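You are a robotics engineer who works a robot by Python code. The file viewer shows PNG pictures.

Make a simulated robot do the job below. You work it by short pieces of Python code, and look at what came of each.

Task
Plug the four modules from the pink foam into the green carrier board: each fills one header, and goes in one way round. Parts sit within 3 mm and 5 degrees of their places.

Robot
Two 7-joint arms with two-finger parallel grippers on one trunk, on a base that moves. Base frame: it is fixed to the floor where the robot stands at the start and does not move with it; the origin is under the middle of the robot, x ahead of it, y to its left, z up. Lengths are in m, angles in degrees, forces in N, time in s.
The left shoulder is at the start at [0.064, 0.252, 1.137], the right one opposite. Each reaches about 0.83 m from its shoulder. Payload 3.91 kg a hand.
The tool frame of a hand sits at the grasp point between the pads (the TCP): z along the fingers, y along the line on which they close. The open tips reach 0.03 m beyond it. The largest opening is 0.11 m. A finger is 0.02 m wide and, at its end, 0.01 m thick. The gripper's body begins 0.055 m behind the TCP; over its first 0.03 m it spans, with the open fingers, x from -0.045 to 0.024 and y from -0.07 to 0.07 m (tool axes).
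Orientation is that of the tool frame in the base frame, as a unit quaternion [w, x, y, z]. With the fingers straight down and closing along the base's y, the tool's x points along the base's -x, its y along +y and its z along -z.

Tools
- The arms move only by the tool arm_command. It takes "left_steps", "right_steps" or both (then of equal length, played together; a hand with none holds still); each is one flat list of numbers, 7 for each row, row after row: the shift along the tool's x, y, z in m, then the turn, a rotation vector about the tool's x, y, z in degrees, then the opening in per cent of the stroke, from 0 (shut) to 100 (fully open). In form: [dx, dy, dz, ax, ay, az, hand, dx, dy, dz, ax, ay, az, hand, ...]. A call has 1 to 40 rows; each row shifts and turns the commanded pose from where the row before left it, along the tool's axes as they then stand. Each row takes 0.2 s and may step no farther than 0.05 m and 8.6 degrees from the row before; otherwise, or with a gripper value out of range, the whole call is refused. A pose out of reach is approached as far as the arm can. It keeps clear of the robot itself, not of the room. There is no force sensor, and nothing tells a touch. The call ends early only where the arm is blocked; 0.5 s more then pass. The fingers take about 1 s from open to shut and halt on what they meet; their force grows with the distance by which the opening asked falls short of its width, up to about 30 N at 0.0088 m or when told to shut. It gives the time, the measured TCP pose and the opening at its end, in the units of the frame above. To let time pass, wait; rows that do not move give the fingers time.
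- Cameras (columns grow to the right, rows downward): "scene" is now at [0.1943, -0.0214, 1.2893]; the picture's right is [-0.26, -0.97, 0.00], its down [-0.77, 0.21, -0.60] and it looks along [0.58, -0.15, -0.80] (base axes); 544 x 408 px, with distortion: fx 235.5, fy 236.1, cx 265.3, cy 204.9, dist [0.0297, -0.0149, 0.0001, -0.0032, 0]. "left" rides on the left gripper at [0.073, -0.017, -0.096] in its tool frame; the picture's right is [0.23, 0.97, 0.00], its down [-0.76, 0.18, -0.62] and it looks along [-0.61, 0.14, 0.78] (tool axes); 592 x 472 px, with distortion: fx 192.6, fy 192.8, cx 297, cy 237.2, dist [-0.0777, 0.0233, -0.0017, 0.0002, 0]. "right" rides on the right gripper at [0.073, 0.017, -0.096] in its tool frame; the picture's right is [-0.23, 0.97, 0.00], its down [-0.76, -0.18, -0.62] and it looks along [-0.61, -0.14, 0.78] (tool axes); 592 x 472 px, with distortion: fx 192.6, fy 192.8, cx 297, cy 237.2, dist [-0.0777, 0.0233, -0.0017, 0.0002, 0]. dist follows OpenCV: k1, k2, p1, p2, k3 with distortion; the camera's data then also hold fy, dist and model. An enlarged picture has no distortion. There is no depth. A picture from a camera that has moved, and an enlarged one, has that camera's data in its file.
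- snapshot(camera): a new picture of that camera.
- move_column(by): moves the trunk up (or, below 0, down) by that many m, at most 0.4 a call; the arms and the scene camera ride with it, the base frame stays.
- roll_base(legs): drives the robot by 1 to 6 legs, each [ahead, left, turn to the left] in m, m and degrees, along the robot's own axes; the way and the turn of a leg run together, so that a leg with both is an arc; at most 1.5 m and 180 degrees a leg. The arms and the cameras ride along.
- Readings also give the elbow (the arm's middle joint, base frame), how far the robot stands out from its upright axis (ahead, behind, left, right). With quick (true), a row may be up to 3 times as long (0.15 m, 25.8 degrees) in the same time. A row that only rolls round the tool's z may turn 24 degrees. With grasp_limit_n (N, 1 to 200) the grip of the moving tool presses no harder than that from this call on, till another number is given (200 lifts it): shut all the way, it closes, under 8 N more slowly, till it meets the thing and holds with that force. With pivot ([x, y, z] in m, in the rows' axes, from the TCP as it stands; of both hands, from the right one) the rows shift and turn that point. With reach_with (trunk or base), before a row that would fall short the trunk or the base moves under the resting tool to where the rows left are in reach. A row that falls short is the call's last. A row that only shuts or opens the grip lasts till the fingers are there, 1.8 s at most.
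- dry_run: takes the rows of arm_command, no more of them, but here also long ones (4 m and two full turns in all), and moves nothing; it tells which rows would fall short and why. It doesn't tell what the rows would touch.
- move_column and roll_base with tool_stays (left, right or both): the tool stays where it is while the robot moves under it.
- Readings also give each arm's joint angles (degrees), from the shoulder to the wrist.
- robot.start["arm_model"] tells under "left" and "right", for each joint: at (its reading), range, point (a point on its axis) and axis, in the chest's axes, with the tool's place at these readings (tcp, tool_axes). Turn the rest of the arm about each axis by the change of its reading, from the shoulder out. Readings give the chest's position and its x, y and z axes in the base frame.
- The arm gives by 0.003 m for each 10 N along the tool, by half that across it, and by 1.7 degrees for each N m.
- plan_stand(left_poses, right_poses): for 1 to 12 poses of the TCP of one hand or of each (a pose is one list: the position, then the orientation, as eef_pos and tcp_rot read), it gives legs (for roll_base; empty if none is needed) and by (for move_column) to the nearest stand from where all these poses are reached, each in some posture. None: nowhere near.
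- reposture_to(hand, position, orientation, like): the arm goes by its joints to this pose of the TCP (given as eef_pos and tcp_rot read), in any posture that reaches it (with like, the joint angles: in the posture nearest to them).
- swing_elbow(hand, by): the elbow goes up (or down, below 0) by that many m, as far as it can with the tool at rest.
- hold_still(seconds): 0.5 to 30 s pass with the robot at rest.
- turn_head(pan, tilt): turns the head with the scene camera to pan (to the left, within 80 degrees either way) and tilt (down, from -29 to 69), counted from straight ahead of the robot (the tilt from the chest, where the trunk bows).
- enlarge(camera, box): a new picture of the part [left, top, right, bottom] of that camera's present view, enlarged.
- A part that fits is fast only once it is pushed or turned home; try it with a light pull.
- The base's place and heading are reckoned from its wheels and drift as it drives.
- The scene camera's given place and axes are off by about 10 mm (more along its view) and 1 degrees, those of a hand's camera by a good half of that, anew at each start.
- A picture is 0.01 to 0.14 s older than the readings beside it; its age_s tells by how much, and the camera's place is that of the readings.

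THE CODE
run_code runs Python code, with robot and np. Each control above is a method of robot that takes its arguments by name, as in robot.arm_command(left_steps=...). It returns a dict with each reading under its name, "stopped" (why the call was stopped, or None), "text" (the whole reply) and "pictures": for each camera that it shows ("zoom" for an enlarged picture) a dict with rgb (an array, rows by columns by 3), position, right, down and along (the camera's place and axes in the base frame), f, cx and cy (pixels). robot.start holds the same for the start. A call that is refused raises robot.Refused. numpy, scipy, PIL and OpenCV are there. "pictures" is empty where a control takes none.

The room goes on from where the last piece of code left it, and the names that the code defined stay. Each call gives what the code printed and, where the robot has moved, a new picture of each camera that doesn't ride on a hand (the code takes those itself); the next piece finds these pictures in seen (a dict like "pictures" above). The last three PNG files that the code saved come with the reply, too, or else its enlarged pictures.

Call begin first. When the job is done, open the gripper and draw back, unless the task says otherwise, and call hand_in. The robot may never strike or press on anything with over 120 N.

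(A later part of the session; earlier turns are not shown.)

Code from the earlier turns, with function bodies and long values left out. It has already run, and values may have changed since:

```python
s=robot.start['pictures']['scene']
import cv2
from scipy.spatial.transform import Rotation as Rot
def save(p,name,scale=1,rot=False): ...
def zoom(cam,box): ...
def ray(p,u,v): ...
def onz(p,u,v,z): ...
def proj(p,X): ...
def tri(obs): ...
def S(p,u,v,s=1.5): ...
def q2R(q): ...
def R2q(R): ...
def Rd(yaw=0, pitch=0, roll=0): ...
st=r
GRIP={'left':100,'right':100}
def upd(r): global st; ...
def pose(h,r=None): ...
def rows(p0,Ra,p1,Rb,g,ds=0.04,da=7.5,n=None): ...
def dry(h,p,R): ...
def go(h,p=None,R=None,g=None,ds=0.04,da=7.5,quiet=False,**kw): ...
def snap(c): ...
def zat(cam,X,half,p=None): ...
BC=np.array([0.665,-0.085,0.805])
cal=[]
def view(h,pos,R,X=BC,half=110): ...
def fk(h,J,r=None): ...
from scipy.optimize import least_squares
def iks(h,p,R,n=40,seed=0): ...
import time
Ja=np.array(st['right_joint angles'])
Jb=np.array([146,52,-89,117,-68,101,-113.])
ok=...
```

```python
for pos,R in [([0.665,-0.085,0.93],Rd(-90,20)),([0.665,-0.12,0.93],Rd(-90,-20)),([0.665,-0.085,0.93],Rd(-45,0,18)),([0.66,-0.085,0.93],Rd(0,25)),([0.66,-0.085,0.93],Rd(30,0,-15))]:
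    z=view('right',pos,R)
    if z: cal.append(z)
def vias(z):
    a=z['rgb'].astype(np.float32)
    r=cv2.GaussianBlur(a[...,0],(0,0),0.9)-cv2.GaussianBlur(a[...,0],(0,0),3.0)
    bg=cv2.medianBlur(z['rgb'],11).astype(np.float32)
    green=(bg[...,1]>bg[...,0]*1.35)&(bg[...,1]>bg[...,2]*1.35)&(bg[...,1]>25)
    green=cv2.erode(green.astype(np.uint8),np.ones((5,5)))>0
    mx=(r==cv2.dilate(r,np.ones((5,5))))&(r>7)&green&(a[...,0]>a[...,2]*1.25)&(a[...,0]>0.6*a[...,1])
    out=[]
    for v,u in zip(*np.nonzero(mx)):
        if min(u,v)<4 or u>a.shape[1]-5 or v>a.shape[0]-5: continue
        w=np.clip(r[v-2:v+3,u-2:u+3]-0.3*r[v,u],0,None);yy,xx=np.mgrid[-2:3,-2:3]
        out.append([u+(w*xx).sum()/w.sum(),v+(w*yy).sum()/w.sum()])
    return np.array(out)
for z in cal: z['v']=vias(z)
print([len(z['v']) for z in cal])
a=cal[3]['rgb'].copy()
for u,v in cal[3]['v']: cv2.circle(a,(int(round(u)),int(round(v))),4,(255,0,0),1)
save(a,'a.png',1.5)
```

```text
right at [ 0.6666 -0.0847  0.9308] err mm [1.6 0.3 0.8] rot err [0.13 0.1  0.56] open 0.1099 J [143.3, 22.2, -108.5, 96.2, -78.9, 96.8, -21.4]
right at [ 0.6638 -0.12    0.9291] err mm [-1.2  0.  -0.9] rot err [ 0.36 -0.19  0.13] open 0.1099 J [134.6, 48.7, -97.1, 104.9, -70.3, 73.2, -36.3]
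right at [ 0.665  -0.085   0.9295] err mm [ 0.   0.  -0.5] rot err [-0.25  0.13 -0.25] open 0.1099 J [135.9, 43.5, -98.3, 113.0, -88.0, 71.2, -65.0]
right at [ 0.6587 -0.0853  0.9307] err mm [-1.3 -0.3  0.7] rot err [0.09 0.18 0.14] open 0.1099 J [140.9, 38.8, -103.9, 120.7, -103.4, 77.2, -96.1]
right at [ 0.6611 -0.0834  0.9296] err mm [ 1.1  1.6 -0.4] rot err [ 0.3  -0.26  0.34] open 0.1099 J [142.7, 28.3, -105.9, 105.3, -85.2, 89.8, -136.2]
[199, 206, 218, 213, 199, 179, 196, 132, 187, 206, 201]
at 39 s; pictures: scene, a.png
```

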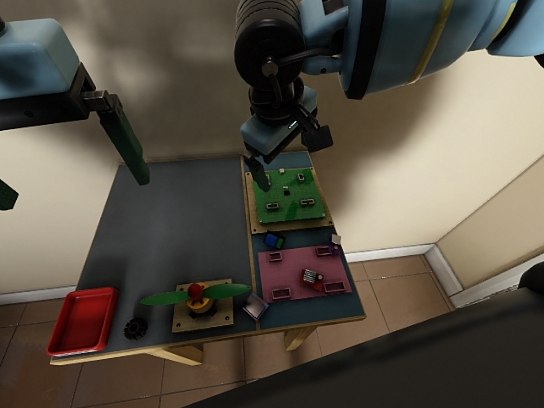

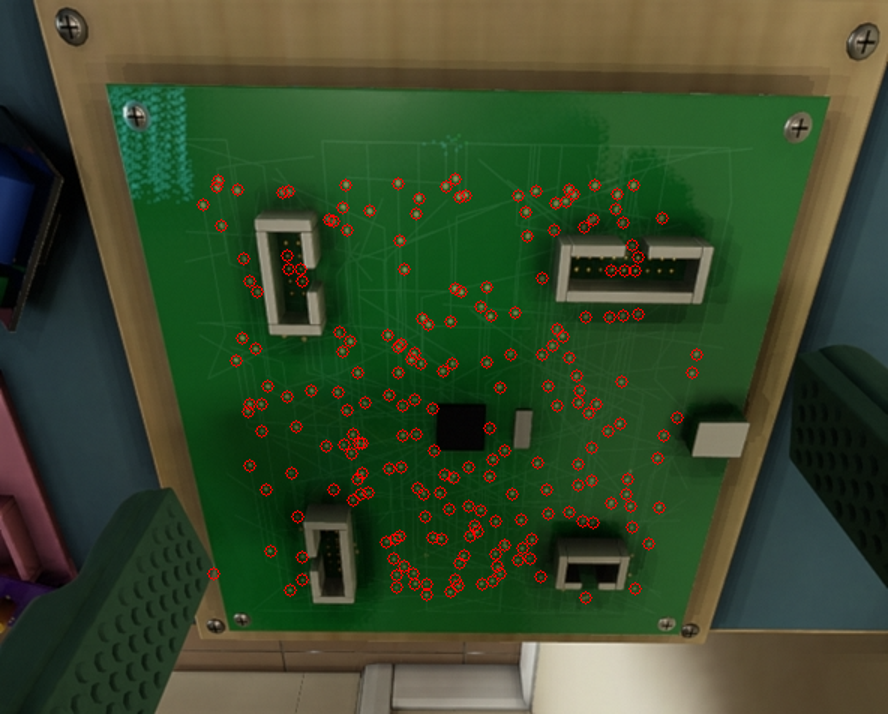

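```python
from scipy.spatial import cKDTree
def camR(p):
    M=np.stack([p['right'],p['down'],p['along']],1);return Rot.from_matrix(M)
def norm(z,uv): return (uv-np.array([z['cx'],z['cy']]))/z['f']
def plane(z,uv,h):
    n=norm(z,uv);d=camR(z).apply(np.c_[n,np.ones(len(n))]);o=np.array(z['position'])
    return (o+d*((h-o[2])/d[:,2])[:,None])[:,:2]
def match(z,ref,h=0.803,rad=0.02):
    P=plane(z,z['v'],h);best=(0,)
    T=cKDTree(ref);c=P.mean(0)
    for sc in (0.96,0.98,1,1.02,1.04):
      for ang in (-2,-1,0,1,2):
        ca,sa=np.cos(np.radians(ang)),np.sin(np.radians(ang))
        Q=(P-c)@np.array([[ca,sa],[-sa,ca]])*sc+c
        D=(ref[None]-Q[:,None]).reshape(-1,2);D=D[np.abs(D).max(1)<rad]
        H,xe,ye=np.histogram2d(D[:,0],D[:,1],bins=int(2*rad/0.0005),range=[[-rad,rad]]*2)
        H=cv2.boxFilter(H,-1,(3,3),normalize=False)
        i,j=np.unravel_index(H.argmax(),H.shape)
        if H[i,j]>best[0]: best=(H[i,j],Q+np.array([xe[i],ye[j]])+0.00025)
    Q=best[1]
    for th in (1.5e-3,1.2e-3,1e-3,.8e-3,.6e-3,.5e-3,.4e-3):
        d,k=T.query(Q);m=d<th
        Hm,_=cv2.findHomography(P[m]*1000,ref[k[m]]*1000,cv2.RANSAC,th*600)
        Q=cv2.perspectiveTransform(P[None]*1000,Hm)[0]/1000
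    d,k=T.query(Q);m=d<0.35e-3
    return np.nonzero(m)[0],k[m]
ref=plane(cal[3],cal[3]['v'],0.803)
for z in cal:
    z['mi'],z['mk']=match(z,ref)
print([len(z['mi']) for z in cal])
cnt=np.bincount(np.concatenate([z['mk'] for z in cal]),minlength=len(ref));good=cnt>=5
idx=np.cumsum(good)-1;NP=good.sum()
for z in cal:
    m=good[z['mk']];z['oi']=z['mi'][m];z['ok']=idx[z['mk'][m]]
# BA: planar points, per view tool-pose noise, hand-eye
p0,Rt=cal[0]['tcp'];nomt=Rt.inv().apply(cal[0]['position']-p0);nomR=Rt.inv()*camR(cal[0])
# tool pose recovered from the camera's data (finer digits)
print(np.round([z['tcp'][1].inv().apply(z['position']-z['tcp'][0]) for z in cal],4))
def unpack(x): return x[:6],x[6:9],x[9:9+6*len(cal)].reshape(-1,6),x[9+6*len(cal):].reshape(-1,2)
def res(x):
    he,pl,dv,P=unpack(x);out=[]
    X=np.c_[P,pl[0]+pl[1]*(P[:,0]-BC[0])+pl[2]*(P[:,1]-BC[1])]
    for z,d in zip(cal,dv):
        Rc=Rot.from_rotvec(d[3:])*camR(z)*Rot.from_rotvec(he[3:])
        pc=z['position']+camR(z).apply(he[:3])+d[:3]
        c=Rc.inv().apply(X[z['ok']]-pc)
        out.append(((c[:,:2]/c[:,2:]-norm(z,z['v'][z['oi']]))*z['f']/0.25).ravel())
        out.append(np.r_[d[:3]/0.0006,d[3:]/np.radians(0.15)])
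    return np.concatenate(out)
x0=np.r_[np.zeros(6),0.803,0,0,np.zeros(6*len(cal)),ref[good].ravel()]
t=time.time();sol=least_squares(res,x0,loss='soft_l1',x_scale='jac',max_nfev=15);print(time.time()-t)
he,pl,dv,P=unpack(sol.x)
print('he mm',he[:3]*1000,'deg',np.degrees(he[3:]),'plane',pl,np.degrees(pl[1:]),'rms',np.median(np.abs(sol.fun))*0.25)
print(np.c_[dv[:,:3]*1000,np.degrees(dv[:,3:])].round(2))
```

```text
[183, 185, 204, 213, 187, 158, 195, 126, 177, 189, 184]
[[ 0.0712  0.0171 -0.0961]
 [ 0.0722  0.018  -0.0968]
 [ 0.072   0.0175 -0.0952]
 [ 0.0744  0.0166 -0.0974]
 [ 0.0734  0.0177 -0.0962]
 [ 0.0737  0.015  -0.096 ]
 [ 0.073   0.0176 -0.096 ]
 [ 0.0718  0.018  -0.0961]
 [ 0.0738  0.0171 -0.0964]
 [ 0.072   0.0182 -0.0945]
 [ 0.0728  0.0169 -0.0956]]
20.48980188369751
he mm [-0.02551704 -0.0258777  -0.25921725] deg [ 0.00763327 -0.00527876 -0.03354209] plane [ 0.80296463 -0.00251008  0.00091474] [-0.14381711  0.05241094] rms 0.4918406807088611
[[ 0.1  -3.8   1.06 -0.94 -0.18 -0.25]
 [ 0.64 -4.18  1.71 -1.04 -0.23 -0.38]
 [-0.21 -1.2   0.68 -0.3   0.03 -0.05]
 [ 0.01 -0.02 -0.01 -0.   -0.    0.  ]
 [ 0.49  0.76 -2.27  0.18 -0.19 -0.08]
 [ 3.79  1.35 -0.63  0.3  -0.89  0.02]
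 [-0.23  0.27  0.14  0.03  0.07 -0.11]
 [-0.15 -2.08  2.21 -0.59  0.04 -0.14]
 [-0.88 -3.06  0.5  -0.83  0.21  0.05]
 [-0.43 -3.7   0.8  -0.88 -0.01 -0.58]
 [ 1.93 -2.93  2.04 -0.74 -0.55 -0.48]]
at 39 s; pictures: none, as the robot has not moved
```

```python
def pnp(z,X,uv,R,p):
    n=norm(z,uv)
    def f(x):
        c=(Rot.from_rotvec(x[3:])*R).inv().apply(X-p-x[:3]);return ((c[:,:2]/c[:,2:]-n)*z['f']).ravel()
    s_=least_squares(f,np.zeros(6),loss='soft_l1',f_scale=0.3,x_scale=[1e-3]*3+[5e-3]*3)
    return Rot.from_rotvec(s_.x[3:])*R,p+s_.x[:3],np.median(np.abs(s_.fun))
Pm=ref[good].copy()
cams=[[camR(z),z['position'].copy()] for z in cal]
def allres(cams,Pm):
    return [((lambda c:(c[:,:2]/c[:,2:]-norm(z,z['v'][z['oi']]))*z['f'])(R.inv().apply(np.c_[Pm,np.full(NP,0.803)][z['ok']]-p))) for z,(R,p) in zip(cal,cams)]
for it in range(12):
    r0=allres(cams,Pm);nc=len(cal);N=6*nc+2*NP
    Js=[]
    dr=[]
    for k in range(6):
        e=np.zeros(6);e[k]=1e-6
        dr.append([(a-b)/1e-6 for a,b in zip(allres([[Rot.from_rotvec(e[3:])*R,p+e[:3]] for R,p in cams],Pm),r0)])
    dp=[[(a-b)/1e-6 for a,b in zip(allres(cams,Pm+1e-6*np.eye(2)[k]),r0)] for k in range(2)]
    A=np.zeros((N,N));b=np.zeros(N)
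    for i,z in enumerate(cal):
        n=len(z['ok']);J=np.zeros((n,2,N))
        for k in range(6):J[:,:,6*i+k]=dr[k][i]
        for k in range(2):J[np.arange(n),:,6*nc+2*z['ok']+k]=dp[k][i]
        w=1/np.sqrt(1+(np.linalg.norm(r0[i],axis=1)/(0.3 if it>3 else 5))**2)
        J=(J*w[:,None,None]).reshape(-1,N);A+=J.T@J;b+=J.T@(r0[i]*w[:,None]).ravel()
    d=-np.linalg.solve(A+np.eye(N)*1e2,b)
    cams=[[Rot.from_rotvec(d[6*i+3:6*i+6])*R,p+d[6*i:6*i+3]] for i,(R,p) in enumerate(cams)];Pm=Pm+d[6*nc:].reshape(-1,2)
print([np.median(np.abs(r)).round(3) for r in allres(cams,Pm)])
def hefit(src,level=False):
    # src: list of (R,p) reported; unknown mount (6), similarity board->base (7)
    def f(x):
        Rb=Rot.from_rotvec(x[9:12]*([0,0,1] if level else [1,1,1]));out=[]
        for (R,p),(Rc,pc) in zip(src,cams):
            Rw=Rb*Rc;pw=Rb.apply(pc-BC)*(1+x[12])+BC+x[6:9]
            Rm=Rw*Rot.from_rotvec(x[3:6]).inv();pm=pw-Rm.apply(x[:3])
            out.append(np.r_[(pm-p)*1000,(Rm*R.inv()).as_rotvec(degrees=True)*4])
        return np.concatenate(out)
    x0=np.zeros(13);x0[:3]=src[0][0].inv().apply(cams[0][1]-src[0][1]);x0[3:6]=(src[0][0].inv()*cams[0][0]).as_rotvec()
    s_=least_squares(f,x0,x_scale=1e-3);return s_.x,s_.fun.reshape(-1,6)/[1,1,1,4,4,4]
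for name,src in [('cam',[(camR(z),z['position']) for z in cal]),('tcp',[(z['tcp'][1],z['tcp'][0]) for z in cal]),('fk',[fk('right',z['J'])[1::-1] for z in cal])]:
    x,e=hefit(src);print(name,(x[:3]*1000).round(2),np.degrees(x[3:6]).round(2),(x[6:9]*1000).round(2),np.degrees(x[9:12]).round(2),x[12]);print(e.round(2));print(e.std(0).round(2))
```

```text
[np.float64(0.032), np.float64(0.037), np.float64(0.033), np.float64(0.038), np.float64(0.037), np.float64(0.042), np.float64(0.038), np.float64(0.044), np.float64(0.037), np.float64(0.035), np.float64(0.04)]
cam [-5.2   1.23 10.25] [-0.18  0.14 -0.14] [-3.89  2.35 17.45] [0.02 0.04 0.2 ] -0.12586537162178452
[[-0.5   0.35 -0.08  0.01  0.01 -0.05]
 [ 0.7  -0.74  0.03 -0.01  0.04  0.04]
 [ 0.07  0.63 -0.07 -0.06  0.09  0.06]
 [ 0.38 -0.47 -0.92 -0.   -0.06  0.01]
 [-0.78 -0.32  0.05  0.03  0.02 -0.  ]
 [ 0.61 -0.43  0.58  0.11 -0.01 -0.06]
 [-0.5   0.34  0.07 -0.03  0.    0.08]
 [ 0.02  0.59  0.11  0.03 -0.06 -0.07]
 [ 0.02 -0.   -0.21 -0.1  -0.05  0.04]
 [-0.33 -0.11  0.61  0.04  0.02 -0.01]
 [ 0.32  0.17 -0.16  0.09 -0.01 -0.07]]
[0.46 0.43 0.39 0.06 0.04 0.05]
tcp [ 66.6   10.08 -89.27] [-27.61 -34.56  98.61] [-4.68  1.75 18.31] [0.01 0.06 0.12] -0.12777324877926913
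[[ 0.21  0.06 -0.11  0.    0.03 -0.04]
 [ 0.44 -0.26  0.8  -0.05  0.04 -0.1 ]
 [ 0.51  0.14 -0.82 -0.01 -0.03  0.06]
 [-0.53  0.52  0.43 -0.01  0.02  0.1 ]
 [-0.44 -0.89  0.17  0.09  0.01 -0.02]
 [ 0.61  0.67  0.59  0.05  0.04  0.13]
 [-0.3  -0.29  0.05 -0.08 -0.03  0.04]
 [ 0.57 -0.65 -0.21 -0.03 -0.1  -0.03]
 [-1.2   0.54  0.16 -0.    0.02  0.  ]
 [ 0.57  0.9  -0.46  0.02 -0.03  0.03]
 [-0.44 -0.73 -0.62  0.01  0.03 -0.18]]
[0.58 0.58 0.48 0.04 0.04 0.08]
fk [ 57.23   8.31 -72.31] [-27.63 -34.7   98.46] [-3.04  0.96 29.78] [-0.06 -0.06  0.24] -0.24942832988845945
[[ 0.69  0.13  2.47  0.04 -0.06 -0.04]
 [ 0.73 -0.09 -1.23 -0.04  0.17 -0.04]
 [-0.83 -1.76 -1.82  0.01  0.23  0.01]
 [ 0.09 -0.4  -4.04  0.01  0.19  0.06]
 [ 0.33 -0.56 -0.45 -0.06  0.05  0.07]
 [ 0.43 -0.91  1.44 -0.06 -0.02 -0.08]
 [ 0.47  1.14 -1.63  0.05 -0.11  0.01]
 [ 0.28  3.17 -3.88  0.05 -0.04 -0.01]
 [-1.37 -0.95  3.85 -0.03 -0.19  0.07]
 [-0.88 -0.39  4.41  0.01 -0.24  0.02]
 [ 0.06  0.63  0.87 -0.01 -0.02 -0.08]]
[0.67 1.25 2.73 0.04 0.15 0.05]
at 39 s; pictures: none, as the robot has not moved
```

```python
Pm3=lambda: np.c_[Pm,np.full(len(Pm),0.803)]
new=[]
for pos,R in [([0.66,-0.085,1.02],Rd(0)),([0.58,-0.085,0.96],Rd(0)),([0.72,-0.085,0.96],Rd(0)),([0.68,-0.17,0.93],Rd(0)),([0.68,-0.01,0.93],Rd(0)),([0.68,-0.07,0.895],Rd(0))]:
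    z=view('right',pos,R,X=BC+[0,0,0.01],half=100)
    if z: z['v']=vias(z);new.append(z)
for z in new:
    mi,mk=match(z,Pm,rad=0.03);z['oi'],z['ok']=mi,mk
    R,p,e=pnp(z,Pm3()[mk],z['v'][mi],camR(z),z['position']);print(len(z['v']),len(mi),e)
    if len(mi)>50 and e<0.1: cal.append(z);cams.append([R,p])
for name,src in [('cam',[(camR(z),z['position']) for z in cal]),('tcp',[(z['tcp'][1],z['tcp'][0]) for z in cal])]:
    x,e=hefit(src,True);print(name,(x[:3]*1000).round(2),np.degrees(x[3:6]).round(2),(x[6:9]*1000).round(2),np.degrees(x[9:12]).round(2),x[12]);print(e.round(2));print(e.std(0).round(2))
```

```text
right at [ 0.6607 -0.0858  1.0217] err mm [ 0.7 -0.8  1.7] rot err [-0.23 -0.23 -0.11] open 0.1099 J [147.6, 32.5, -98.4, 97.0, -68.5, 93.1, -116.6]
right at [ 0.5785 -0.0848  0.9619] err mm [-1.5  0.2  1.9] rot err [0.23 0.11 0.11] open 0.1099 J [144.5, 39.1, -99.8, 119.1, -72.5, 85.6, -102.4]
right at [ 0.7205 -0.0835  0.9577] err mm [ 0.5  1.5 -2.3] rot err [-0.34  0.46  0.11] open 0.1099 J [137.8, 27.8, -99.0, 85.0, -75.9, 90.2, -124.2]
right at [ 0.6792 -0.1695  0.9272] err mm [-0.8  0.5 -2.8] rot err [ 0.34  0.   -0.46] open 0.1099 J [136.2, 44.7, -99.9, 100.8, -80.0, 88.0, -124.7]
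right at [ 0.681  -0.0086  0.9304] err mm [1.  1.4 0.4] rot err [0.   0.11 0.  ] open 0.1099 J [133.7, 21.1, -96.1, 90.8, -79.2, 88.1, -111.2]
right at [ 0.6812 -0.0709  0.8965] err mm [ 1.2 -0.9  1.5] rot err [0.11 0.23 0.11] open 0.1099 J [130.7, 30.8, -97.7, 97.0, -82.9, 85.8, -114.7]
168 152 0.05112697098456377
117 91 0.052107875751912655
194 162 0.04199705449870805
199 173 0.03492578758660869
200 190 0.03769951076995297
205 186 0.03896695488065856
cam [-5.13  1.26  9.51] [-0.2   0.19 -0.18] [-3.65  2.24 16.84] [-1.54 21.32  0.25] -0.12030245740841201
[[-0.42  0.12 -0.16 -0.01 -0.01 -0.06]
 [ 0.77 -0.97 -0.06 -0.04  0.02  0.03]
 [ 0.11  0.53 -0.25 -0.07  0.07  0.05]
 [ 0.36 -0.52 -1.09 -0.   -0.09  0.  ]
 [-0.76 -0.24 -0.04  0.03 -0.04 -0.02]
 [ 0.75 -0.33  0.5   0.1  -0.07 -0.07]
 [-0.54  0.3   0.1  -0.03 -0.06  0.07]
 [ 0.02  0.35  0.18  0.03 -0.08 -0.08]
 [ 0.03 -0.16 -0.24 -0.1  -0.06  0.03]
 [-0.23 -0.37  0.57  0.05  0.   -0.02]
 [ 0.46 -0.05 -0.16  0.06 -0.05 -0.09]
 [-0.76  0.15  0.76  0.02 -0.09  0.04]
 [ 0.58  0.47 -0.01  0.02  0.07  0.08]
 [ 0.1   0.9   0.72  0.08 -0.01 -0.11]
 [-0.43  0.34  0.58 -0.16  0.01  0.05]
 [ 0.03 -0.4  -1.49 -0.03  0.09  0.03]
 [-0.05 -0.12  0.09 -0.02 -0.06  0.05]]
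[0.47 0.45 0.58 0.06 0.06 0.06]
tcp [ 67.14  10.1  -89.81] [-27.62 -34.54  98.52] [-4.55  1.83 17.71] [-7.5177e+02  4.3220e+01  2.3000e-01] -0.12191265850585885
[[ 0.34  0.09 -0.01 -0.   -0.03 -0.02]
 [ 0.56 -0.23  0.9  -0.05 -0.02 -0.08]
 [ 0.65  0.23 -0.82 -0.02 -0.1   0.08]
 [-0.47  0.52  0.39 -0.03 -0.04  0.12]
 [-0.46 -0.82  0.16  0.07 -0.05 -0.  ]
 [ 0.61  0.8   0.57  0.03 -0.01  0.15]
 [-0.28 -0.25  0.27 -0.09 -0.13  0.06]
 [ 0.65 -0.89 -0.06 -0.04 -0.13 -0.  ]
 [-1.12  0.54  0.33  0.01 -0.02  0.02]
 [ 0.65  0.94 -0.25  0.05 -0.08  0.06]
 [-0.33 -0.62 -0.44  0.02 -0.04 -0.15]
 [-0.7   0.01 -0.23 -0.15  0.05  0.04]
 [-0.31 -0.05 -1.09 -0.04  0.01 -0.06]
 [ 0.17 -1.1   0.71  0.04  0.11 -0.15]
 [ 0.07  0.32  0.52 -0.15  0.14  0.03]
 [ 0.18 -0.07 -0.61 -0.06  0.11  0.04]
 [-0.21  0.57 -0.35  0.02 -0.13 -0.09]]
[0.52 0.58 0.54 0.06 0.08 0.08]
at 49 s; pictures: scene, 108_zoom.png, 113_zoom.png, 118_zoom.png
```

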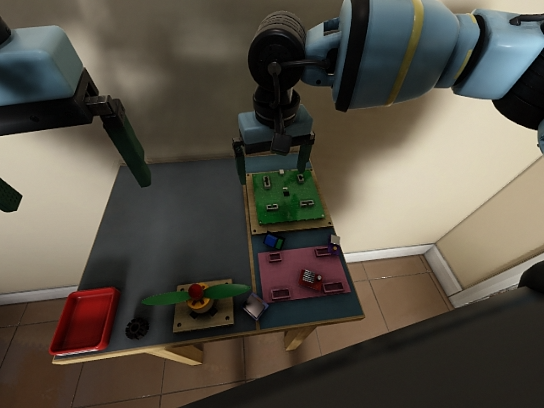

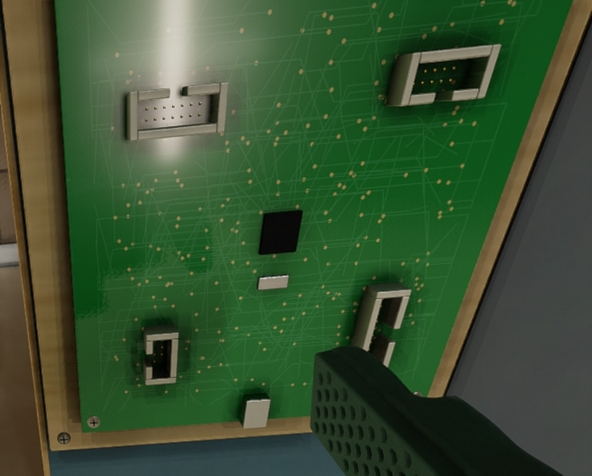

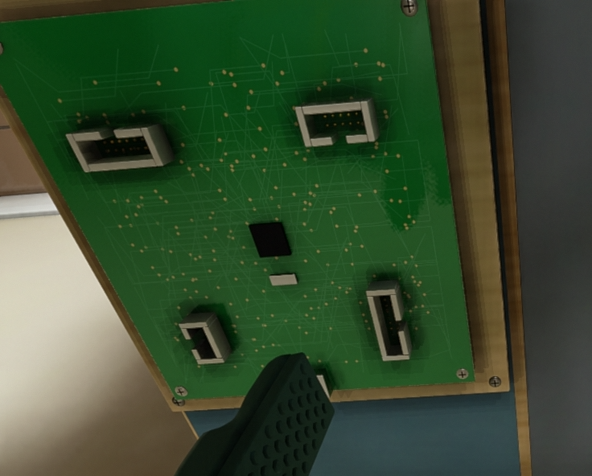

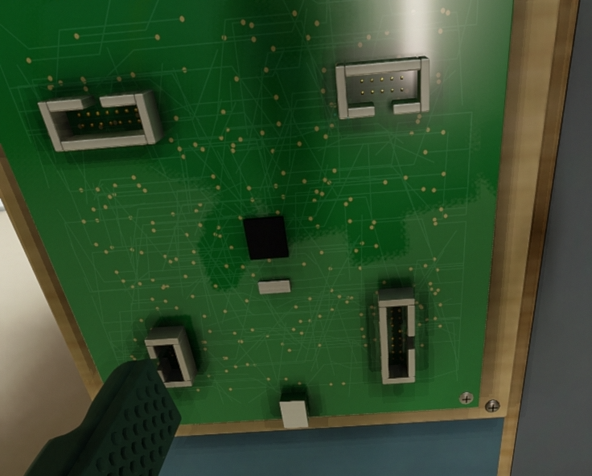

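```python
NOM={'right':(np.array([0.073,0.017,-0.096]),None),'left':(np.array([0.073,-0.017,-0.096]),None)}
def mount(zs):
    return np.mean([z['tcp'][1].inv().apply(z['position']-z['tcp'][0]) for z in zs],0),Rot.concatenate([z['tcp'][1].inv()*camR(z) for z in zs]).mean()
NOM['right']=(NOM['right'][0],mount(cal)[1]);print(mount(cal)[0],NOM['right'][1].as_matrix().round(3))
def tool_avg(z,h):
    t,Rn=NOM[h];R2=camR(z)*Rn.inv();R=Rot.concatenate([R2,z['tcp'][1]]).mean()
    return R,(z['position']-R.apply(t)+z['tcp'][0])/2
src=[tool_avg(z,'right') for z in cal]
x,e=hefit(src,True);print((x[:3]*1000).round(2),(x[6:9]*1000).round(2),np.degrees(x[11]),x[12],e.std(0).round(2))
HE={'right':(x[:3].copy(),Rot.from_rotvec(x[3:6]))}
Rb=Rot.from_rotvec([0,0,x[11]]);toW=lambda X:Rb.apply(X-BC)*(1+x[12])+BC+x[6:9]
VM=toW(Pm3());ZB=VM[0,2];print('ZB',ZB)
def setpose(z,R,p):
    z=dict(z);M=R.as_matrix();z['right'],z['down'],z['along'],z['position']=M[:,0],M[:,1],M[:,2],p;return z
calW=[setpose(z,Rb*R,toW(p)) for z,(R,p) in zip(cal,cams)]
def ortho(z,c,h,half,res=1e-4,ang=0):
    # picture up = +x (turned by ang), picture left = +y
    n=int(2*half/res);g=(np.arange(n)-(n-1)/2)*res
    a,b=np.meshgrid(-g,-g,indexing='ij');ca,sa=np.cos(np.radians(ang)),np.sin(np.radians(ang))
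    X=np.stack([c[0]+a*ca-b*sa,c[1]+a*sa+b*ca,np.full_like(a,h)],-1).reshape(-1,3)
    cc=camR(z).inv().apply(X-z['position']);uv=(cc[:,:2]/cc[:,2:]*z['f']+[z['cx'],z['cy']]).reshape(n,n,2).astype(np.float32)
    return cv2.remap(z['rgb'],uv[...,0],uv[...,1],cv2.INTER_CUBIC)
ims=[np.median([ortho(z,[0.66,-0.085],h,0.09,2e-4) for z in calW],0).astype(np.uint8) for h in (ZB,ZB+0.009)]
save(ims[0],'a.png');save(ims[1],'b.png')
```

```text
[ 0.07244101  0.01712779 -0.09593452] [[-0.227 -0.762 -0.606]
 [ 0.974 -0.178 -0.141]
 [-0.001 -0.622  0.783]]
[ 67.31  10.26 -89.49] [-4.13  2.07 17.22] 0.25751347711914824 -0.1212423378355666 [0.39 0.29 0.44 0.06 0.06 0.06]
ZB 0.8204592477088484
at 49 s; pictures: a.png, b.png
```

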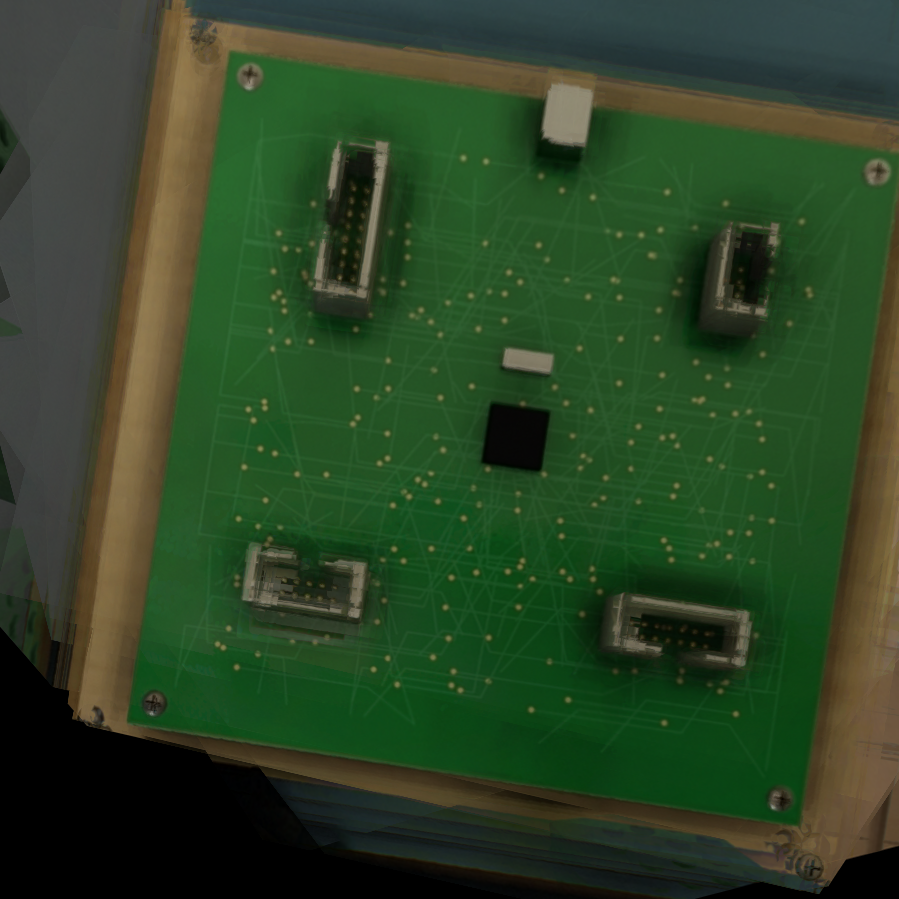

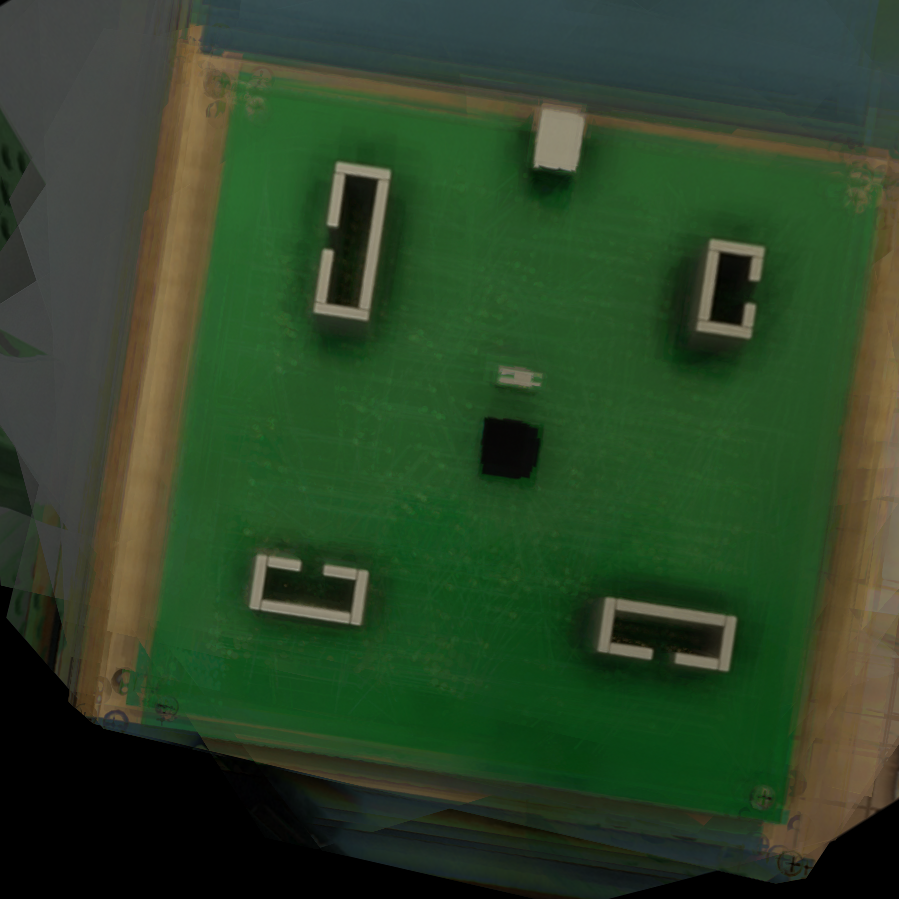

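```python
def o2w(c,half,res,u,v,ang=0):
    n=int(2*half/res);a=-(v-(n-1)/2)*res;b=-(u-(n-1)/2)*res;ca,sa=np.cos(np.radians(ang)),np.sin(np.radians(ang))
    return np.array([c[0]+a*ca-b*sa,c[1]+a*sa+b*ca])
sc=[o2w([0.66,-0.085],0.09,2e-4,*uv) for uv in [(250,76),(877,172),(780,799),(154,703)]]
print(np.round(sc,4));ANG=np.degrees(np.arctan2(*(sc[0]-sc[3]+sc[1]-sc[2])[::-1]));print(ANG,np.linalg.norm(sc[0]-sc[3]),np.linalg.norm(sc[0]-sc[1]))
HC={k:o2w([0.66,-0.085],0.09,2e-4,*uv) for k,uv in dict(FL=(352,241),FR=(730,289),NL=(309,590),NR=(667,634)).items()}
for k,c in HC.items():
    sc_=[]
    hs=np.arange(0.008,0.0101,0.0002)
    for h in hs:
        m=np.median([ortho(z,c,ZB+h,0.018,1e-4,ANG)[...,0] for z in calW],0).astype(np.float32)
        sc_.append((cv2.Sobel(m,-1,1,0)**2+cv2.Sobel(m,-1,0,1)**2).mean())
    print(k,c.round(4),hs[np.argmax(sc_)],np.round(sc_))
tiles=[np.median([ortho(z,c,ZB+0.009,0.018,0.8e-4,ANG) for z in calW],0).astype(np.uint8) for c in HC.values()]
save(np.vstack([np.hstack(tiles[:2]),np.hstack(tiles[2:])]),'a.png')
```

```text
[[ 0.7346 -0.0452]
 [ 0.7154 -0.1706]
 [ 0.59   -0.1512]
 [ 0.6092 -0.026 ]]
-8.74959561463123 0.12686134162935528 0.12686134162935533
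FL [ 0.7016 -0.0656] 0.008800000000000002 [1064. 1096. 1138. 1178. 1182. 1135. 1091. 1061. 1037. 1018. 1002.]
FR [ 0.692  -0.1412] 0.008800000000000002 [576. 594. 612. 621. 622. 617. 603. 589. 578. 570. 561.]
NL [ 0.6318 -0.057 ] 0.008600000000000002 [1085. 1103. 1128. 1136. 1116. 1076. 1017.  975.  938.  908.  887.]
NR [ 0.623  -0.1286] 0.009400000000000004 [837. 845. 851. 843. 852. 871. 882. 883. 875. 868. 861.]
at 49 s; pictures: a.png
```

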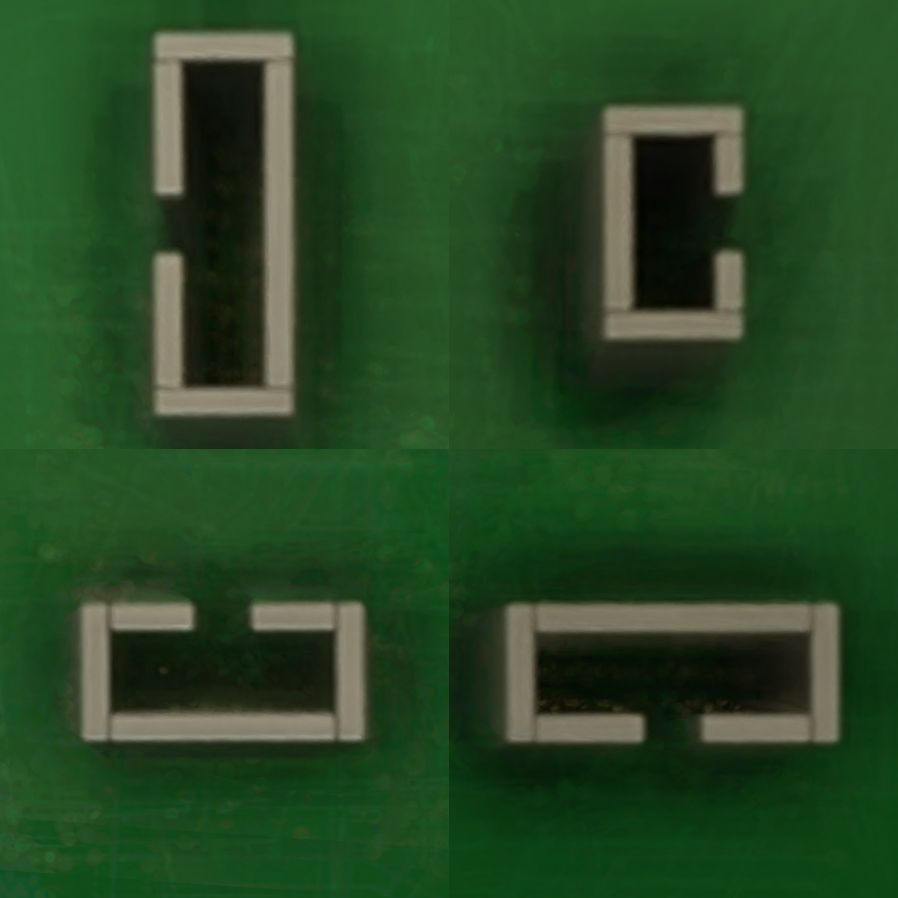

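```python
ZH=ZB+0.0088
def fix(z,h=None):
    h=h or z['cam']
    R,p=tool_avg(z,h);t,Rm=HE[h]
    z=setpose(z,R*Rm,p+R.apply(t));z['tool']=(p,R);return z
def snapc(h):
    p=snap(h);p['cam']=h;return fix(p)
def zc(h,X,half,p=None):
    p=p or snapc(h)
    return fix(zat(h,X,half,p))
MOD={'relay':np.array([0.555,-0.025,0.81]),'purple':np.array([0.53,-0.135,0.815]),'red':np.array([0.47,-0.075,0.815]),'blue':np.array([0.46,0.03,0.81])}
MV={k:[] for k in MOD}
def modviews(names,half=40):
    p=snapc('right')
    for k in names: MV[k].append(zc('right',MOD[k],half,p))
    return p
def sheet(zs,name,rot=True,cols=2,scale=1):
    ims=[(z['rgb'] if isinstance(z,dict) else z) for z in zs];ims=[a[::-1,::-1] if rot else a for a in ims]
    H=max(a.shape[0] for a in ims);W=max(a.shape[1] for a in ims)
    ims=[np.pad(a,((0,H-a.shape[0]),(0,W-a.shape[1]),(0,0))) for a in ims]
    while len(ims)%cols: ims.append(np.zeros_like(ims[0]))
    save(np.vstack([np.hstack(ims[i:i+cols]) for i in range(0,len(ims),cols)]),name,scale)
def bright(a,g=0.7):
    a=a['rgb'] if isinstance(a,dict) else a
    return (255*(a/255.)**g).astype(np.uint8)
go('right',[0.56,-0.06,0.93],Rd(0));upd(robot.hold_still(seconds=0.5))
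p=modviews(MOD)
sheet([bright(MV[k][-1]) for k in MOD],'a.png')
go('right',[0.51,-0.07,0.93],Rd(-90));upd(robot.hold_still(seconds=0.5))
p=modviews(MOD)
sheet([bright(MV[k][-1]) for k in MOD],'b.png')
go('right',[0.50,-0.06,0.93],Rd(-175));upd(robot.hold_still(seconds=0.5))
p=modviews(MOD)
sheet([bright(MV[k][-1]) for k in MOD],'c.png')
```

```text
right at [ 0.5566 -0.0602  0.9298] err mm [-3.4 -0.2 -0.2] rot err [ 0.11 -0.34  0.  ] open 0.1099 J [134.7, 36.1, -93.2, 123.2, -79.4, 87.9, -93.5]
right at [ 0.51   -0.0707  0.9287] err mm [ 0.  -0.7 -1.3] rot err [-0.32 -0.32 -0.32] open 0.1099 J [142.0, 38.4, -97.9, 132.7, -76.0, 83.4, 2.5]
right at [ 0.5011 -0.0604  0.9313] err mm [ 1.1 -0.4  1.3] rot err [ 0.11  0.12 -0.07] open 0.1099 J [148.2, 35.8, -103.8, 133.4, -73.1, 77.3, 88.0]
at 58 s; pictures: scene, a.png, b.png, c.png
```

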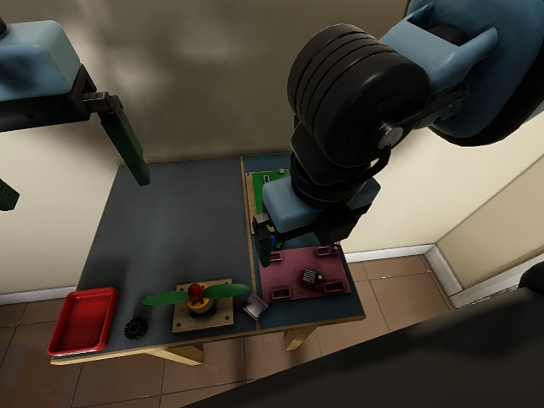

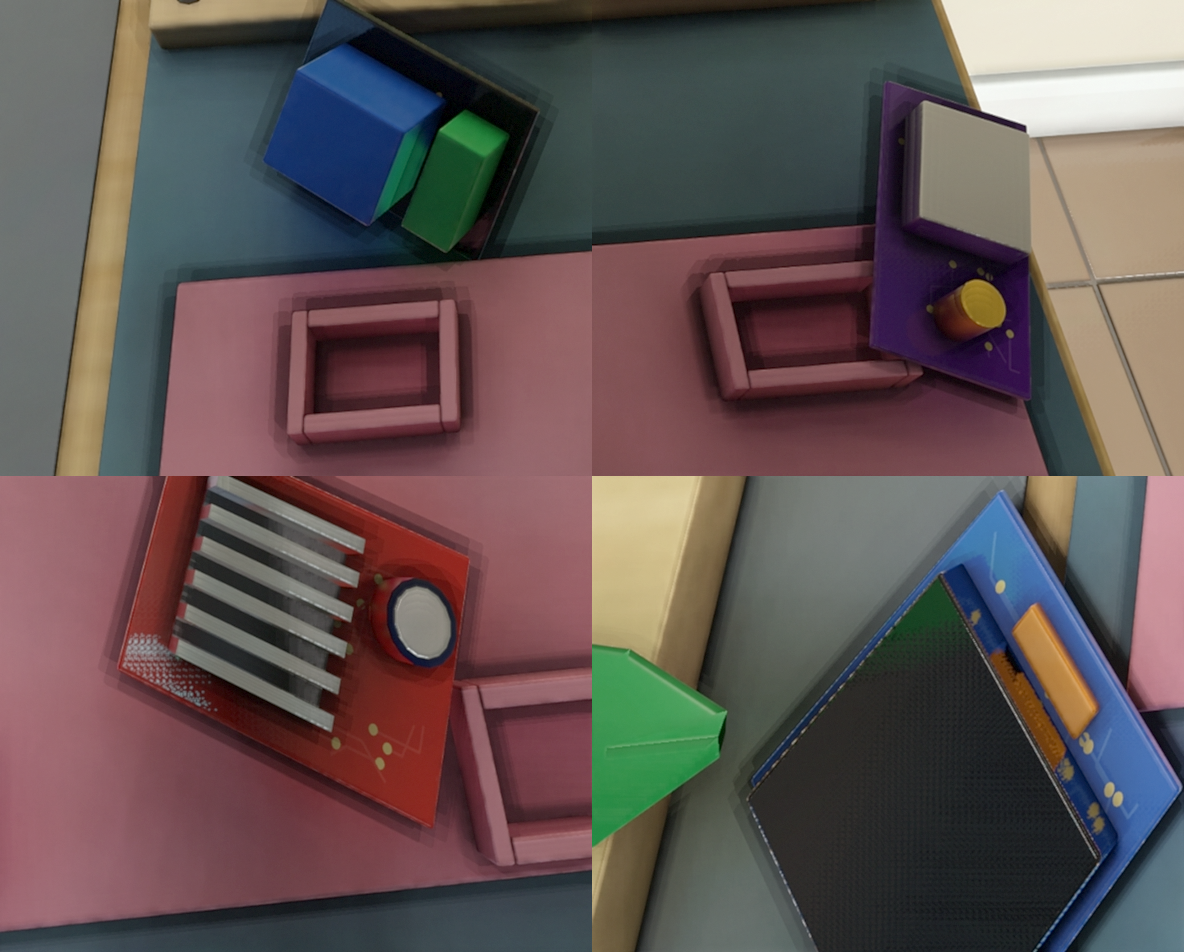

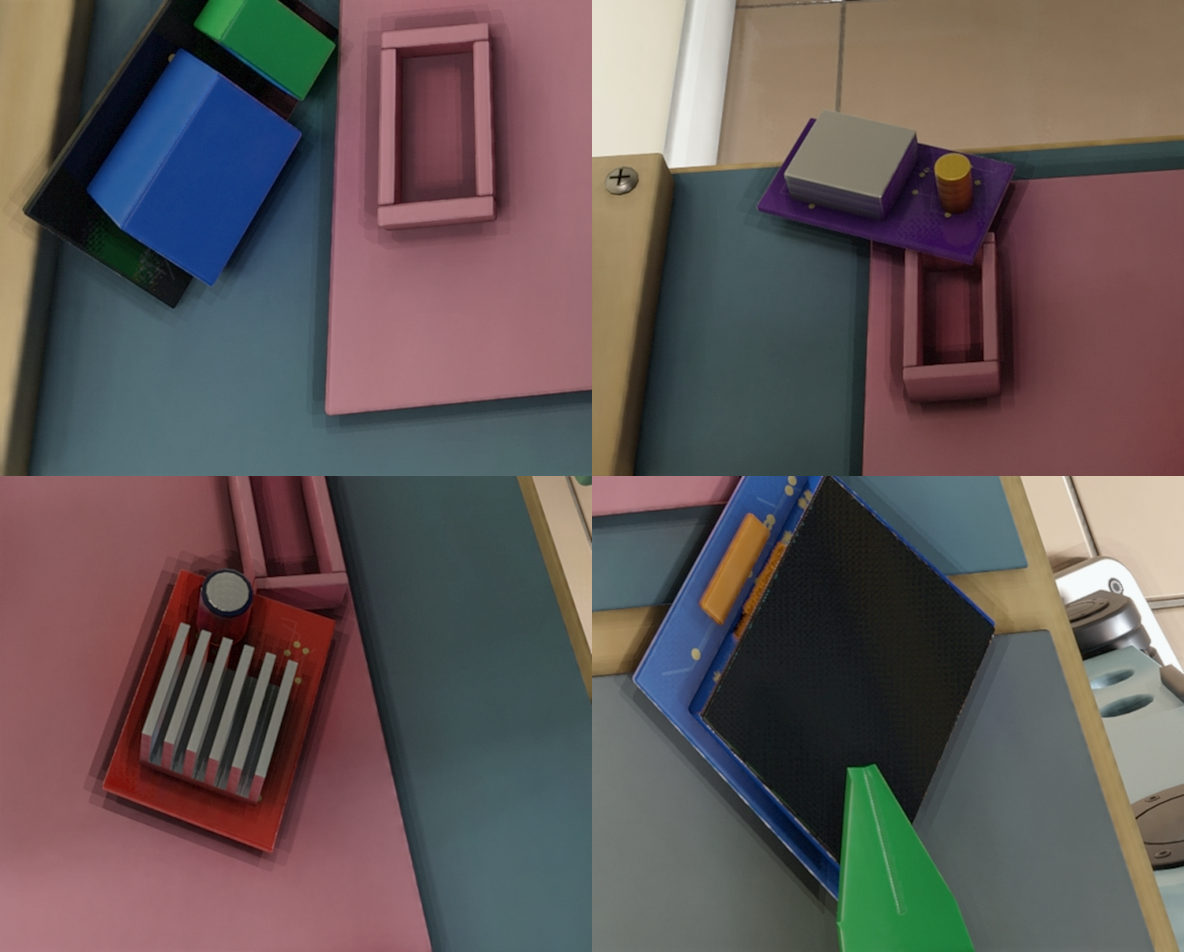

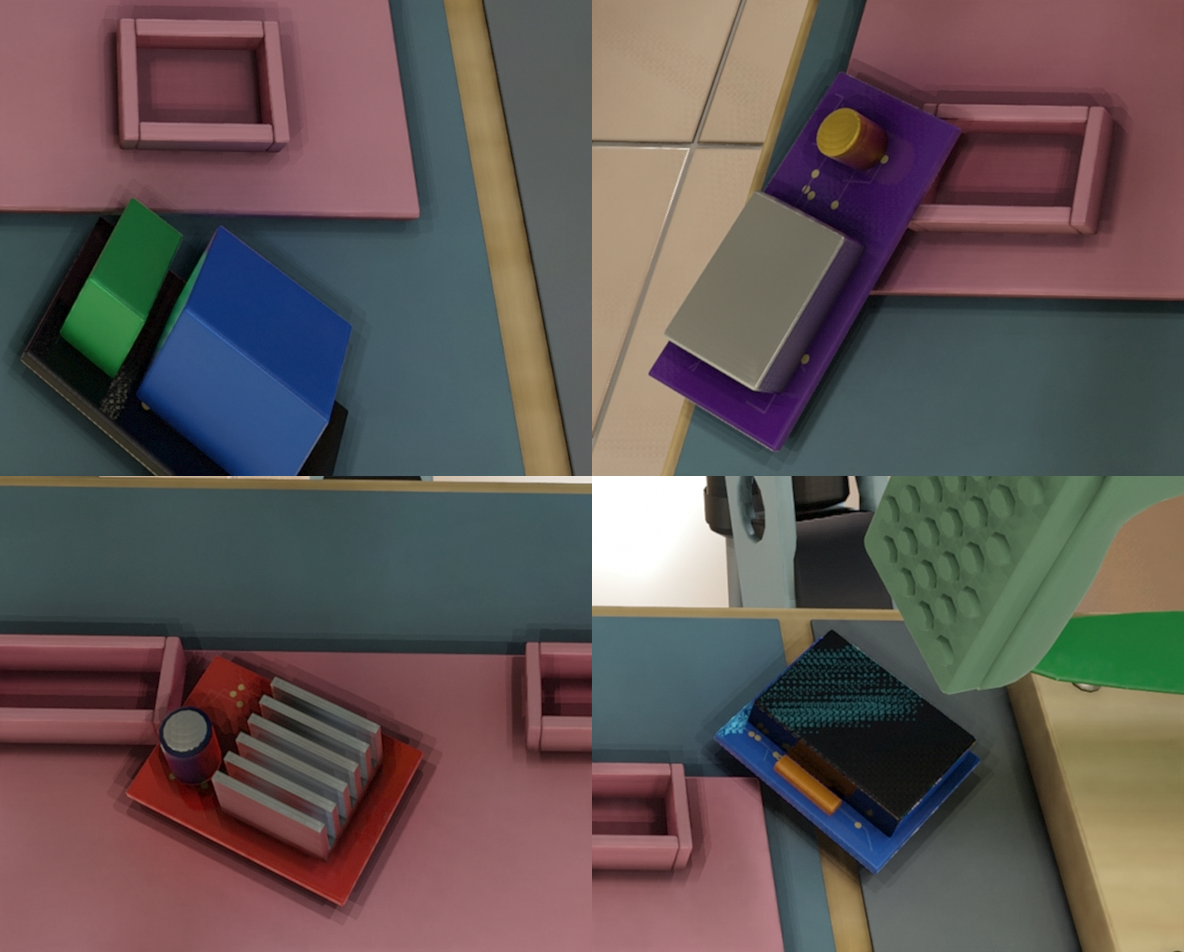

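```python
def T(z,U,V): return (z,591-(U%592),475-(V%476))
def tr(name,d,label=''):
    X,e=tri([T(MV[name][i],*uv) for i,uv in d.items()]);print(name,label,X.round(4),(np.array(e)*1000).round(2));return X
def frame(Q):
    Q=np.array(Q);c=Q.mean(0);a=(Q[1]-Q[0]+Q[2]-Q[3])/2;b=(Q[3]-Q[0]+Q[2]-Q[1])/2
    n=np.cross(a,b);n/=np.linalg.norm(n);n*=np.sign(n[2])
    print(' c',c.round(4),'a',(a*1000).round(1),round(np.linalg.norm(a)*1000,1),'b',(b*1000).round(1),round(np.linalg.norm(b)*1000,1),'n',n.round(3),'tilt',np.degrees(np.arccos(n[2])).round(1),'yaw a',np.degrees(np.arctan2(a[1],a[0])).round(1),'yaw b',np.degrees(np.arctan2(b[1],b[0])).round(1))
    return c,a,b,n
Q={}
Q['red']=[tr('red',{0:(119,668),1:(272,851),2:(423,750)}),tr('red',{0:(433,825),1:(334,619),2:(220,656)}),tr('red',{0:(470,557),1:(179,571),2:(126,794)}),tr('red',{1:(104,790),2:(343,902)})];frame(Q['red'])
tr('red',{0:(421,621),1:(227,592),2:(186,731)},'cap')
Q['purple']=[tr('purple',{0:(869,345),1:(974,260),2:(962,128)}),tr('purple',{0:(885,82),1:(758,208),2:(777,449)}),tr('purple',{0:(1026,125),1:(810,118),2:(649,374)}),tr('purple',{0:(1030,397),1:(1015,163),2:(840,72)})];frame(Q['purple'])
tr('purple',{0:(983,304),1:(953,167),2:(838,132)},'cap')
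Q['relaytop']=[tr('relay',{0:(264,160),1:(211,284),2:(351,327)}),tr('relay',{0:(370,222),1:(301,134),2:(219,227)}),tr('relay',{0:(403,133),1:(224,77),2:(183,313)}),tr('relay',{0:(298,68),1:(122,229),2:(329,420)})];frame(Q['relaytop'])
tr('relay',{0:(328,0),1:(24,210)},'pcb FL');tr('relay',{0:(537,110),2:(22,356)},'pcb FR');tr('relay',{0:(482,258),2:(103,218)},'pcb NR');tr('relay',{1:(172,307),2:(347,410)},'pcb NL')
tr('blue',{0:(1002,491),1:(633,680),2:(876,872)},'pcb');tr('blue',{0:(1182,786),2:(713,738)},'pcb')
Q['bluetop']=[tr('blue',{0:(940,573),1:(702,716),2:(895,822)}),tr('blue',{0:(1098,857),1:(826,477),2:(754,701)}),tr('blue',{1:(993,635),2:(834,631)}),tr('blue',{0:(748,797),2:(975,739)})];frame(Q['bluetop'])
tr('blue',{0:(726,735),1:(862,767)},'prop tip')
tr('relay',{0:(178,283),1:(327,412),2:(418,215)},'foam corner')
tr('relay',{0:(293,311),1:(378,209),2:(288,141)},'pocket corner')
```

```text
red  [ 0.478  -0.0565  0.8114] [0.28 0.25 0.25]
red  [ 0.4573 -0.0878  0.8122] [0.43 0.44 0.72]
red  [ 0.4783 -0.1029  0.8102] [0.33 0.34 0.25]
red  [ 0.4996 -0.0708  0.8109] [0.02 0.02]
 c [ 0.4783 -0.0795  0.8112] a [-21.  -31.7   0.1] 38.0 b [ 21.3 -14.7  -1.3] 25.9 n [ 0.042 -0.024  0.999] tilt 2.8 yaw a -123.5 yaw b -34.5
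red cap [ 0.4748 -0.0918  0.8223] [0.27 0.31 0.28]
purple  [ 0.5168 -0.128   0.8129] [0.33 0.52 0.42]
purple  [ 0.5517 -0.1483  0.8114] [0.32 0.35 0.2 ]
purple  [ 0.541  -0.1674  0.8095] [0.34 0.39 0.24]
purple  [ 0.5061 -0.1474  0.8111] [0.35 0.47 0.34]
 c [ 0.5289 -0.1478  0.8112] a [ 34.9 -20.1  -1.5] 40.3 b [-10.7 -19.3  -1.9] 22.1 n [-0.009 -0.091  0.996] tilt 5.3 yaw a -30.0 yaw b -119.0
purple cap [ 0.5171 -0.1427  0.8204] [0.31 0.32 0.16]
relay  [ 0.5658 -0.0211  0.8131] [0.38 0.4  0.38]
relay  [ 0.5533 -0.0351  0.813 ] [0.17 0.17 0.32]
relay  [ 0.5617 -0.0424  0.8213] [0.3  0.53 0.37]
relay  [ 0.5741 -0.0284  0.8234] [0.21 0.18 0.36]
 c [ 0.5638 -0.0318  0.8177] a [-12.5 -14.   -1.1] 18.8 b [ 8.4 -7.3  9.3] 14.5 n [-0.509  0.392  0.766] tilt 40.0 yaw a -131.7 yaw b -41.0
relay pcb FL [ 0.5875 -0.0339  0.8168] [0.73 0.73]
relay pcb FR [ 0.5634 -0.0622  0.8141] [0.05 0.05]
relay pcb NR [ 0.5489 -0.0494  0.7981] [0.78 0.78]
relay pcb NL [ 0.5741 -0.0213  0.8004] [0.13 0.13]
blue pcb [0.487  0.0208 0.8062] [0.39 0.4  0.34]
blue pcb [0.4587 0.0017 0.8046] [0.08 0.08]
blue  [0.4816 0.0247 0.8125] [0.41 0.26 0.18]
blue  [0.4574 0.0077 0.8137] [0.29 0.34 0.1 ]
blue  [0.446  0.0255 0.8149] [0.1 0.1]
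blue  [0.4689 0.0433 0.8123] [0.08 0.08]
 c [0.4635 0.0253 0.8133] a [-23.5 -17.4   1.9] 29.3 b [-12.   18.2   0.5] 21.8 n [0.068 0.017 0.998] tilt 4.0 yaw a -143.5 yaw b 123.5
blue prop tip [0.4776 0.025  0.8577] [0.26 0.26]
relay foam corner [ 0.5547 -0.0055  0.8014] [0.35 0.36 0.25]
relay pocket corner [ 0.5444 -0.0236  0.8127] [0.82 0.98 0.83]
at 58 s; pictures: none, as the robot has not moved
```

```python
def bbox_zoom(h,X,p,pad=4,minh=49):
    uv=proj(p,X);H,W=p['rgb'].shape[:2]
    lo=np.maximum(uv.min(0)-pad,0);hi=np.minimum(uv.max(0)+pad,[W,H]);c=(lo+hi)/2
    hw=min(max((hi[0]-lo[0])/2,(hi[1]-lo[1])/2*W/H,minh),W/2);hh=hw*H/W
    u=min(max(c[0],hw),W-hw);v=min(max(c[1],hh),H-hh)
    z=zoom(h,[round(u-hw),round(v-hh),round(u+hw),round(v+hh)]);z['cam']=h
    if h!='scene': z['tcp']=pose(h)
    return z
def fitboard(z,R,p,ths=(4,2.5,1.5,1.0,0.7),vote=12):
    v=z['v'];Tv=cKDTree(v);off=np.zeros(2)
    for it,th in enumerate(ths):
        c=R.inv().apply(VM-p);uv=c[:,:2]/c[:,2:]*z['f']+[z['cx'],z['cy']]
        if it==0:
            D=(v[None]-uv[:,None]).reshape(-1,2);D=D[np.abs(D).max(1)<vote]
            n=np.array([len(a) for a in cKDTree(D).query_ball_point(D,1.5)]);off=D[n.argmax()];uv=uv+off
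        d,k=Tv.query(uv);m=(d<th)&(c[:,2]>0)
        if m.sum()<10: return R,p,9,int(m.sum())
        R,p,e=pnp(z,VM[m],v[k[m]],R,p)
    return R,p,e,int(m.sum())
def locate(h,p=None,X=None,verbose=True):
    p=p or snapc(h)
    c=camR(p).inv().apply(VM-p['position']);uv=proj(p,VM)
    vis=(c[:,2]>0.02)&(uv[:,0]>0)&(uv[:,0]<592)&(uv[:,1]>0)&(uv[:,1]<290)
    if vis.sum()<20: print('board not in view');return None
    z=fix(bbox_zoom(h,VM[vis] if X is None else X,p));z['v']=vias(z)
    R,pc,e,n=fitboard(z,camR(z),z['position'])
    if verbose: print('locate',h,'n',n,'e',round(e,3),'shift mm',((pc-z['position'])*1000).round(2),'deg',(R*camR(z).inv()).as_rotvec(degrees=True).round(2))
    if n<15 or e>0.2: return None
    z=setpose(z,R,pc);t,Rm=HE[h];Rt=R*Rm.inv();z['tool']=(pc-Rt.apply(t),Rt);return z
def use(z,L):
    if L is None: return z
    z=setpose(z,camR(L),L['position']);z['tool']=L['tool'];return z
def step(h,d,rv=(0,0,0),Rt=None,n=1,**kw):
    # shift d and turn rv, both in base axes
    Rt=Rt or pose(h)[1]
    rs=rows(np.zeros(3),Rt,np.array(d,float),Rot.from_rotvec(rv,degrees=True)*Rt,GRIP[h],n=n)
    r=upd(robot.arm_command(**{h+'_steps':rs},**kw))
    if r['stopped']: print('STOPPED',r['stopped'])
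    return r
go('right',[0.63,-0.07,0.92],Rd(-90))
L=locate('right');pa=L['tool']
for d in [(0,0,0),(0.0003,0,0),(0.0003,0,0),(-0.0003,0,0),(0,0.0005,0),(0,-0.0005,0),(0,0,-0.001),(0,0,-0.005),(0,0,0.005)]:
    step('right',d);L=locate('right',verbose=False);pb=L['tool']
    print(np.array(d)*1000,((pb[0]-pa[0])*1000).round(2),(pb[1]*pa[1].inv()).as_rotvec(degrees=True).round(2),((pose('right')[0]-pb[0])*1000).round(1));pa=pb
save(L,'a.png')
```

```text
right at [ 0.6293 -0.0692  0.9199] err mm [-0.7  0.8 -0.1] rot err [-0.24  0.08 -0.  ] open 0.1099 J [136.8, 33.8, -99.3, 108.5, -78.9, 85.4, -17.0]
locate right n 185 e 0.047 shift mm [-0.35  0.22 -0.03] deg [0.02 0.05 0.03]
[0 0 0] [-0.14  0.04 -0.38] [ 0.   -0.04 -0.18] [-0.6  0.1  1.1]
[0.3 0.  0. ] [-0.13 -0.01 -0.01] [-0.   -0.01 -0.04] [-0.6  0.1  1.1]
[0.3 0.  0. ] [-0.01  0.02  0.05] [ 0.   -0.   -0.02] [-0.6  0.1  1.1]
[-0.3  0.   0. ] [ 0.01 -0.01  0.03] [ 0.   -0.   -0.01] [-0.6  0.1  1.1]
[0.  0.5 0. ] [0.27 0.95 0.06] [-0.   -0.01  0.  ] [-0.6  0.1  0.5]
[ 0.  -0.5  0. ] [-0.21 -0.83 -0.05] [ 0.01  0.01 -0.03] [ 0.  -1.3  1.1]
[ 0.  0. -1.] [ 0.02 -0.08 -0.92] [-0.01  0.01  0.02] [-0.5 -0.  -1.3]
[ 0.  0. -5.] [-0.08  0.03 -4.87] [0.03 0.01 0.02] [0.1 0.9 1.2]
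[0. 0. 5.] [-0.08  0.03  5.14] [-0.02 -0.03 -0.02] [ 1.1 -0.6  0.4]
at 64 s; pictures: scene, a.png
```

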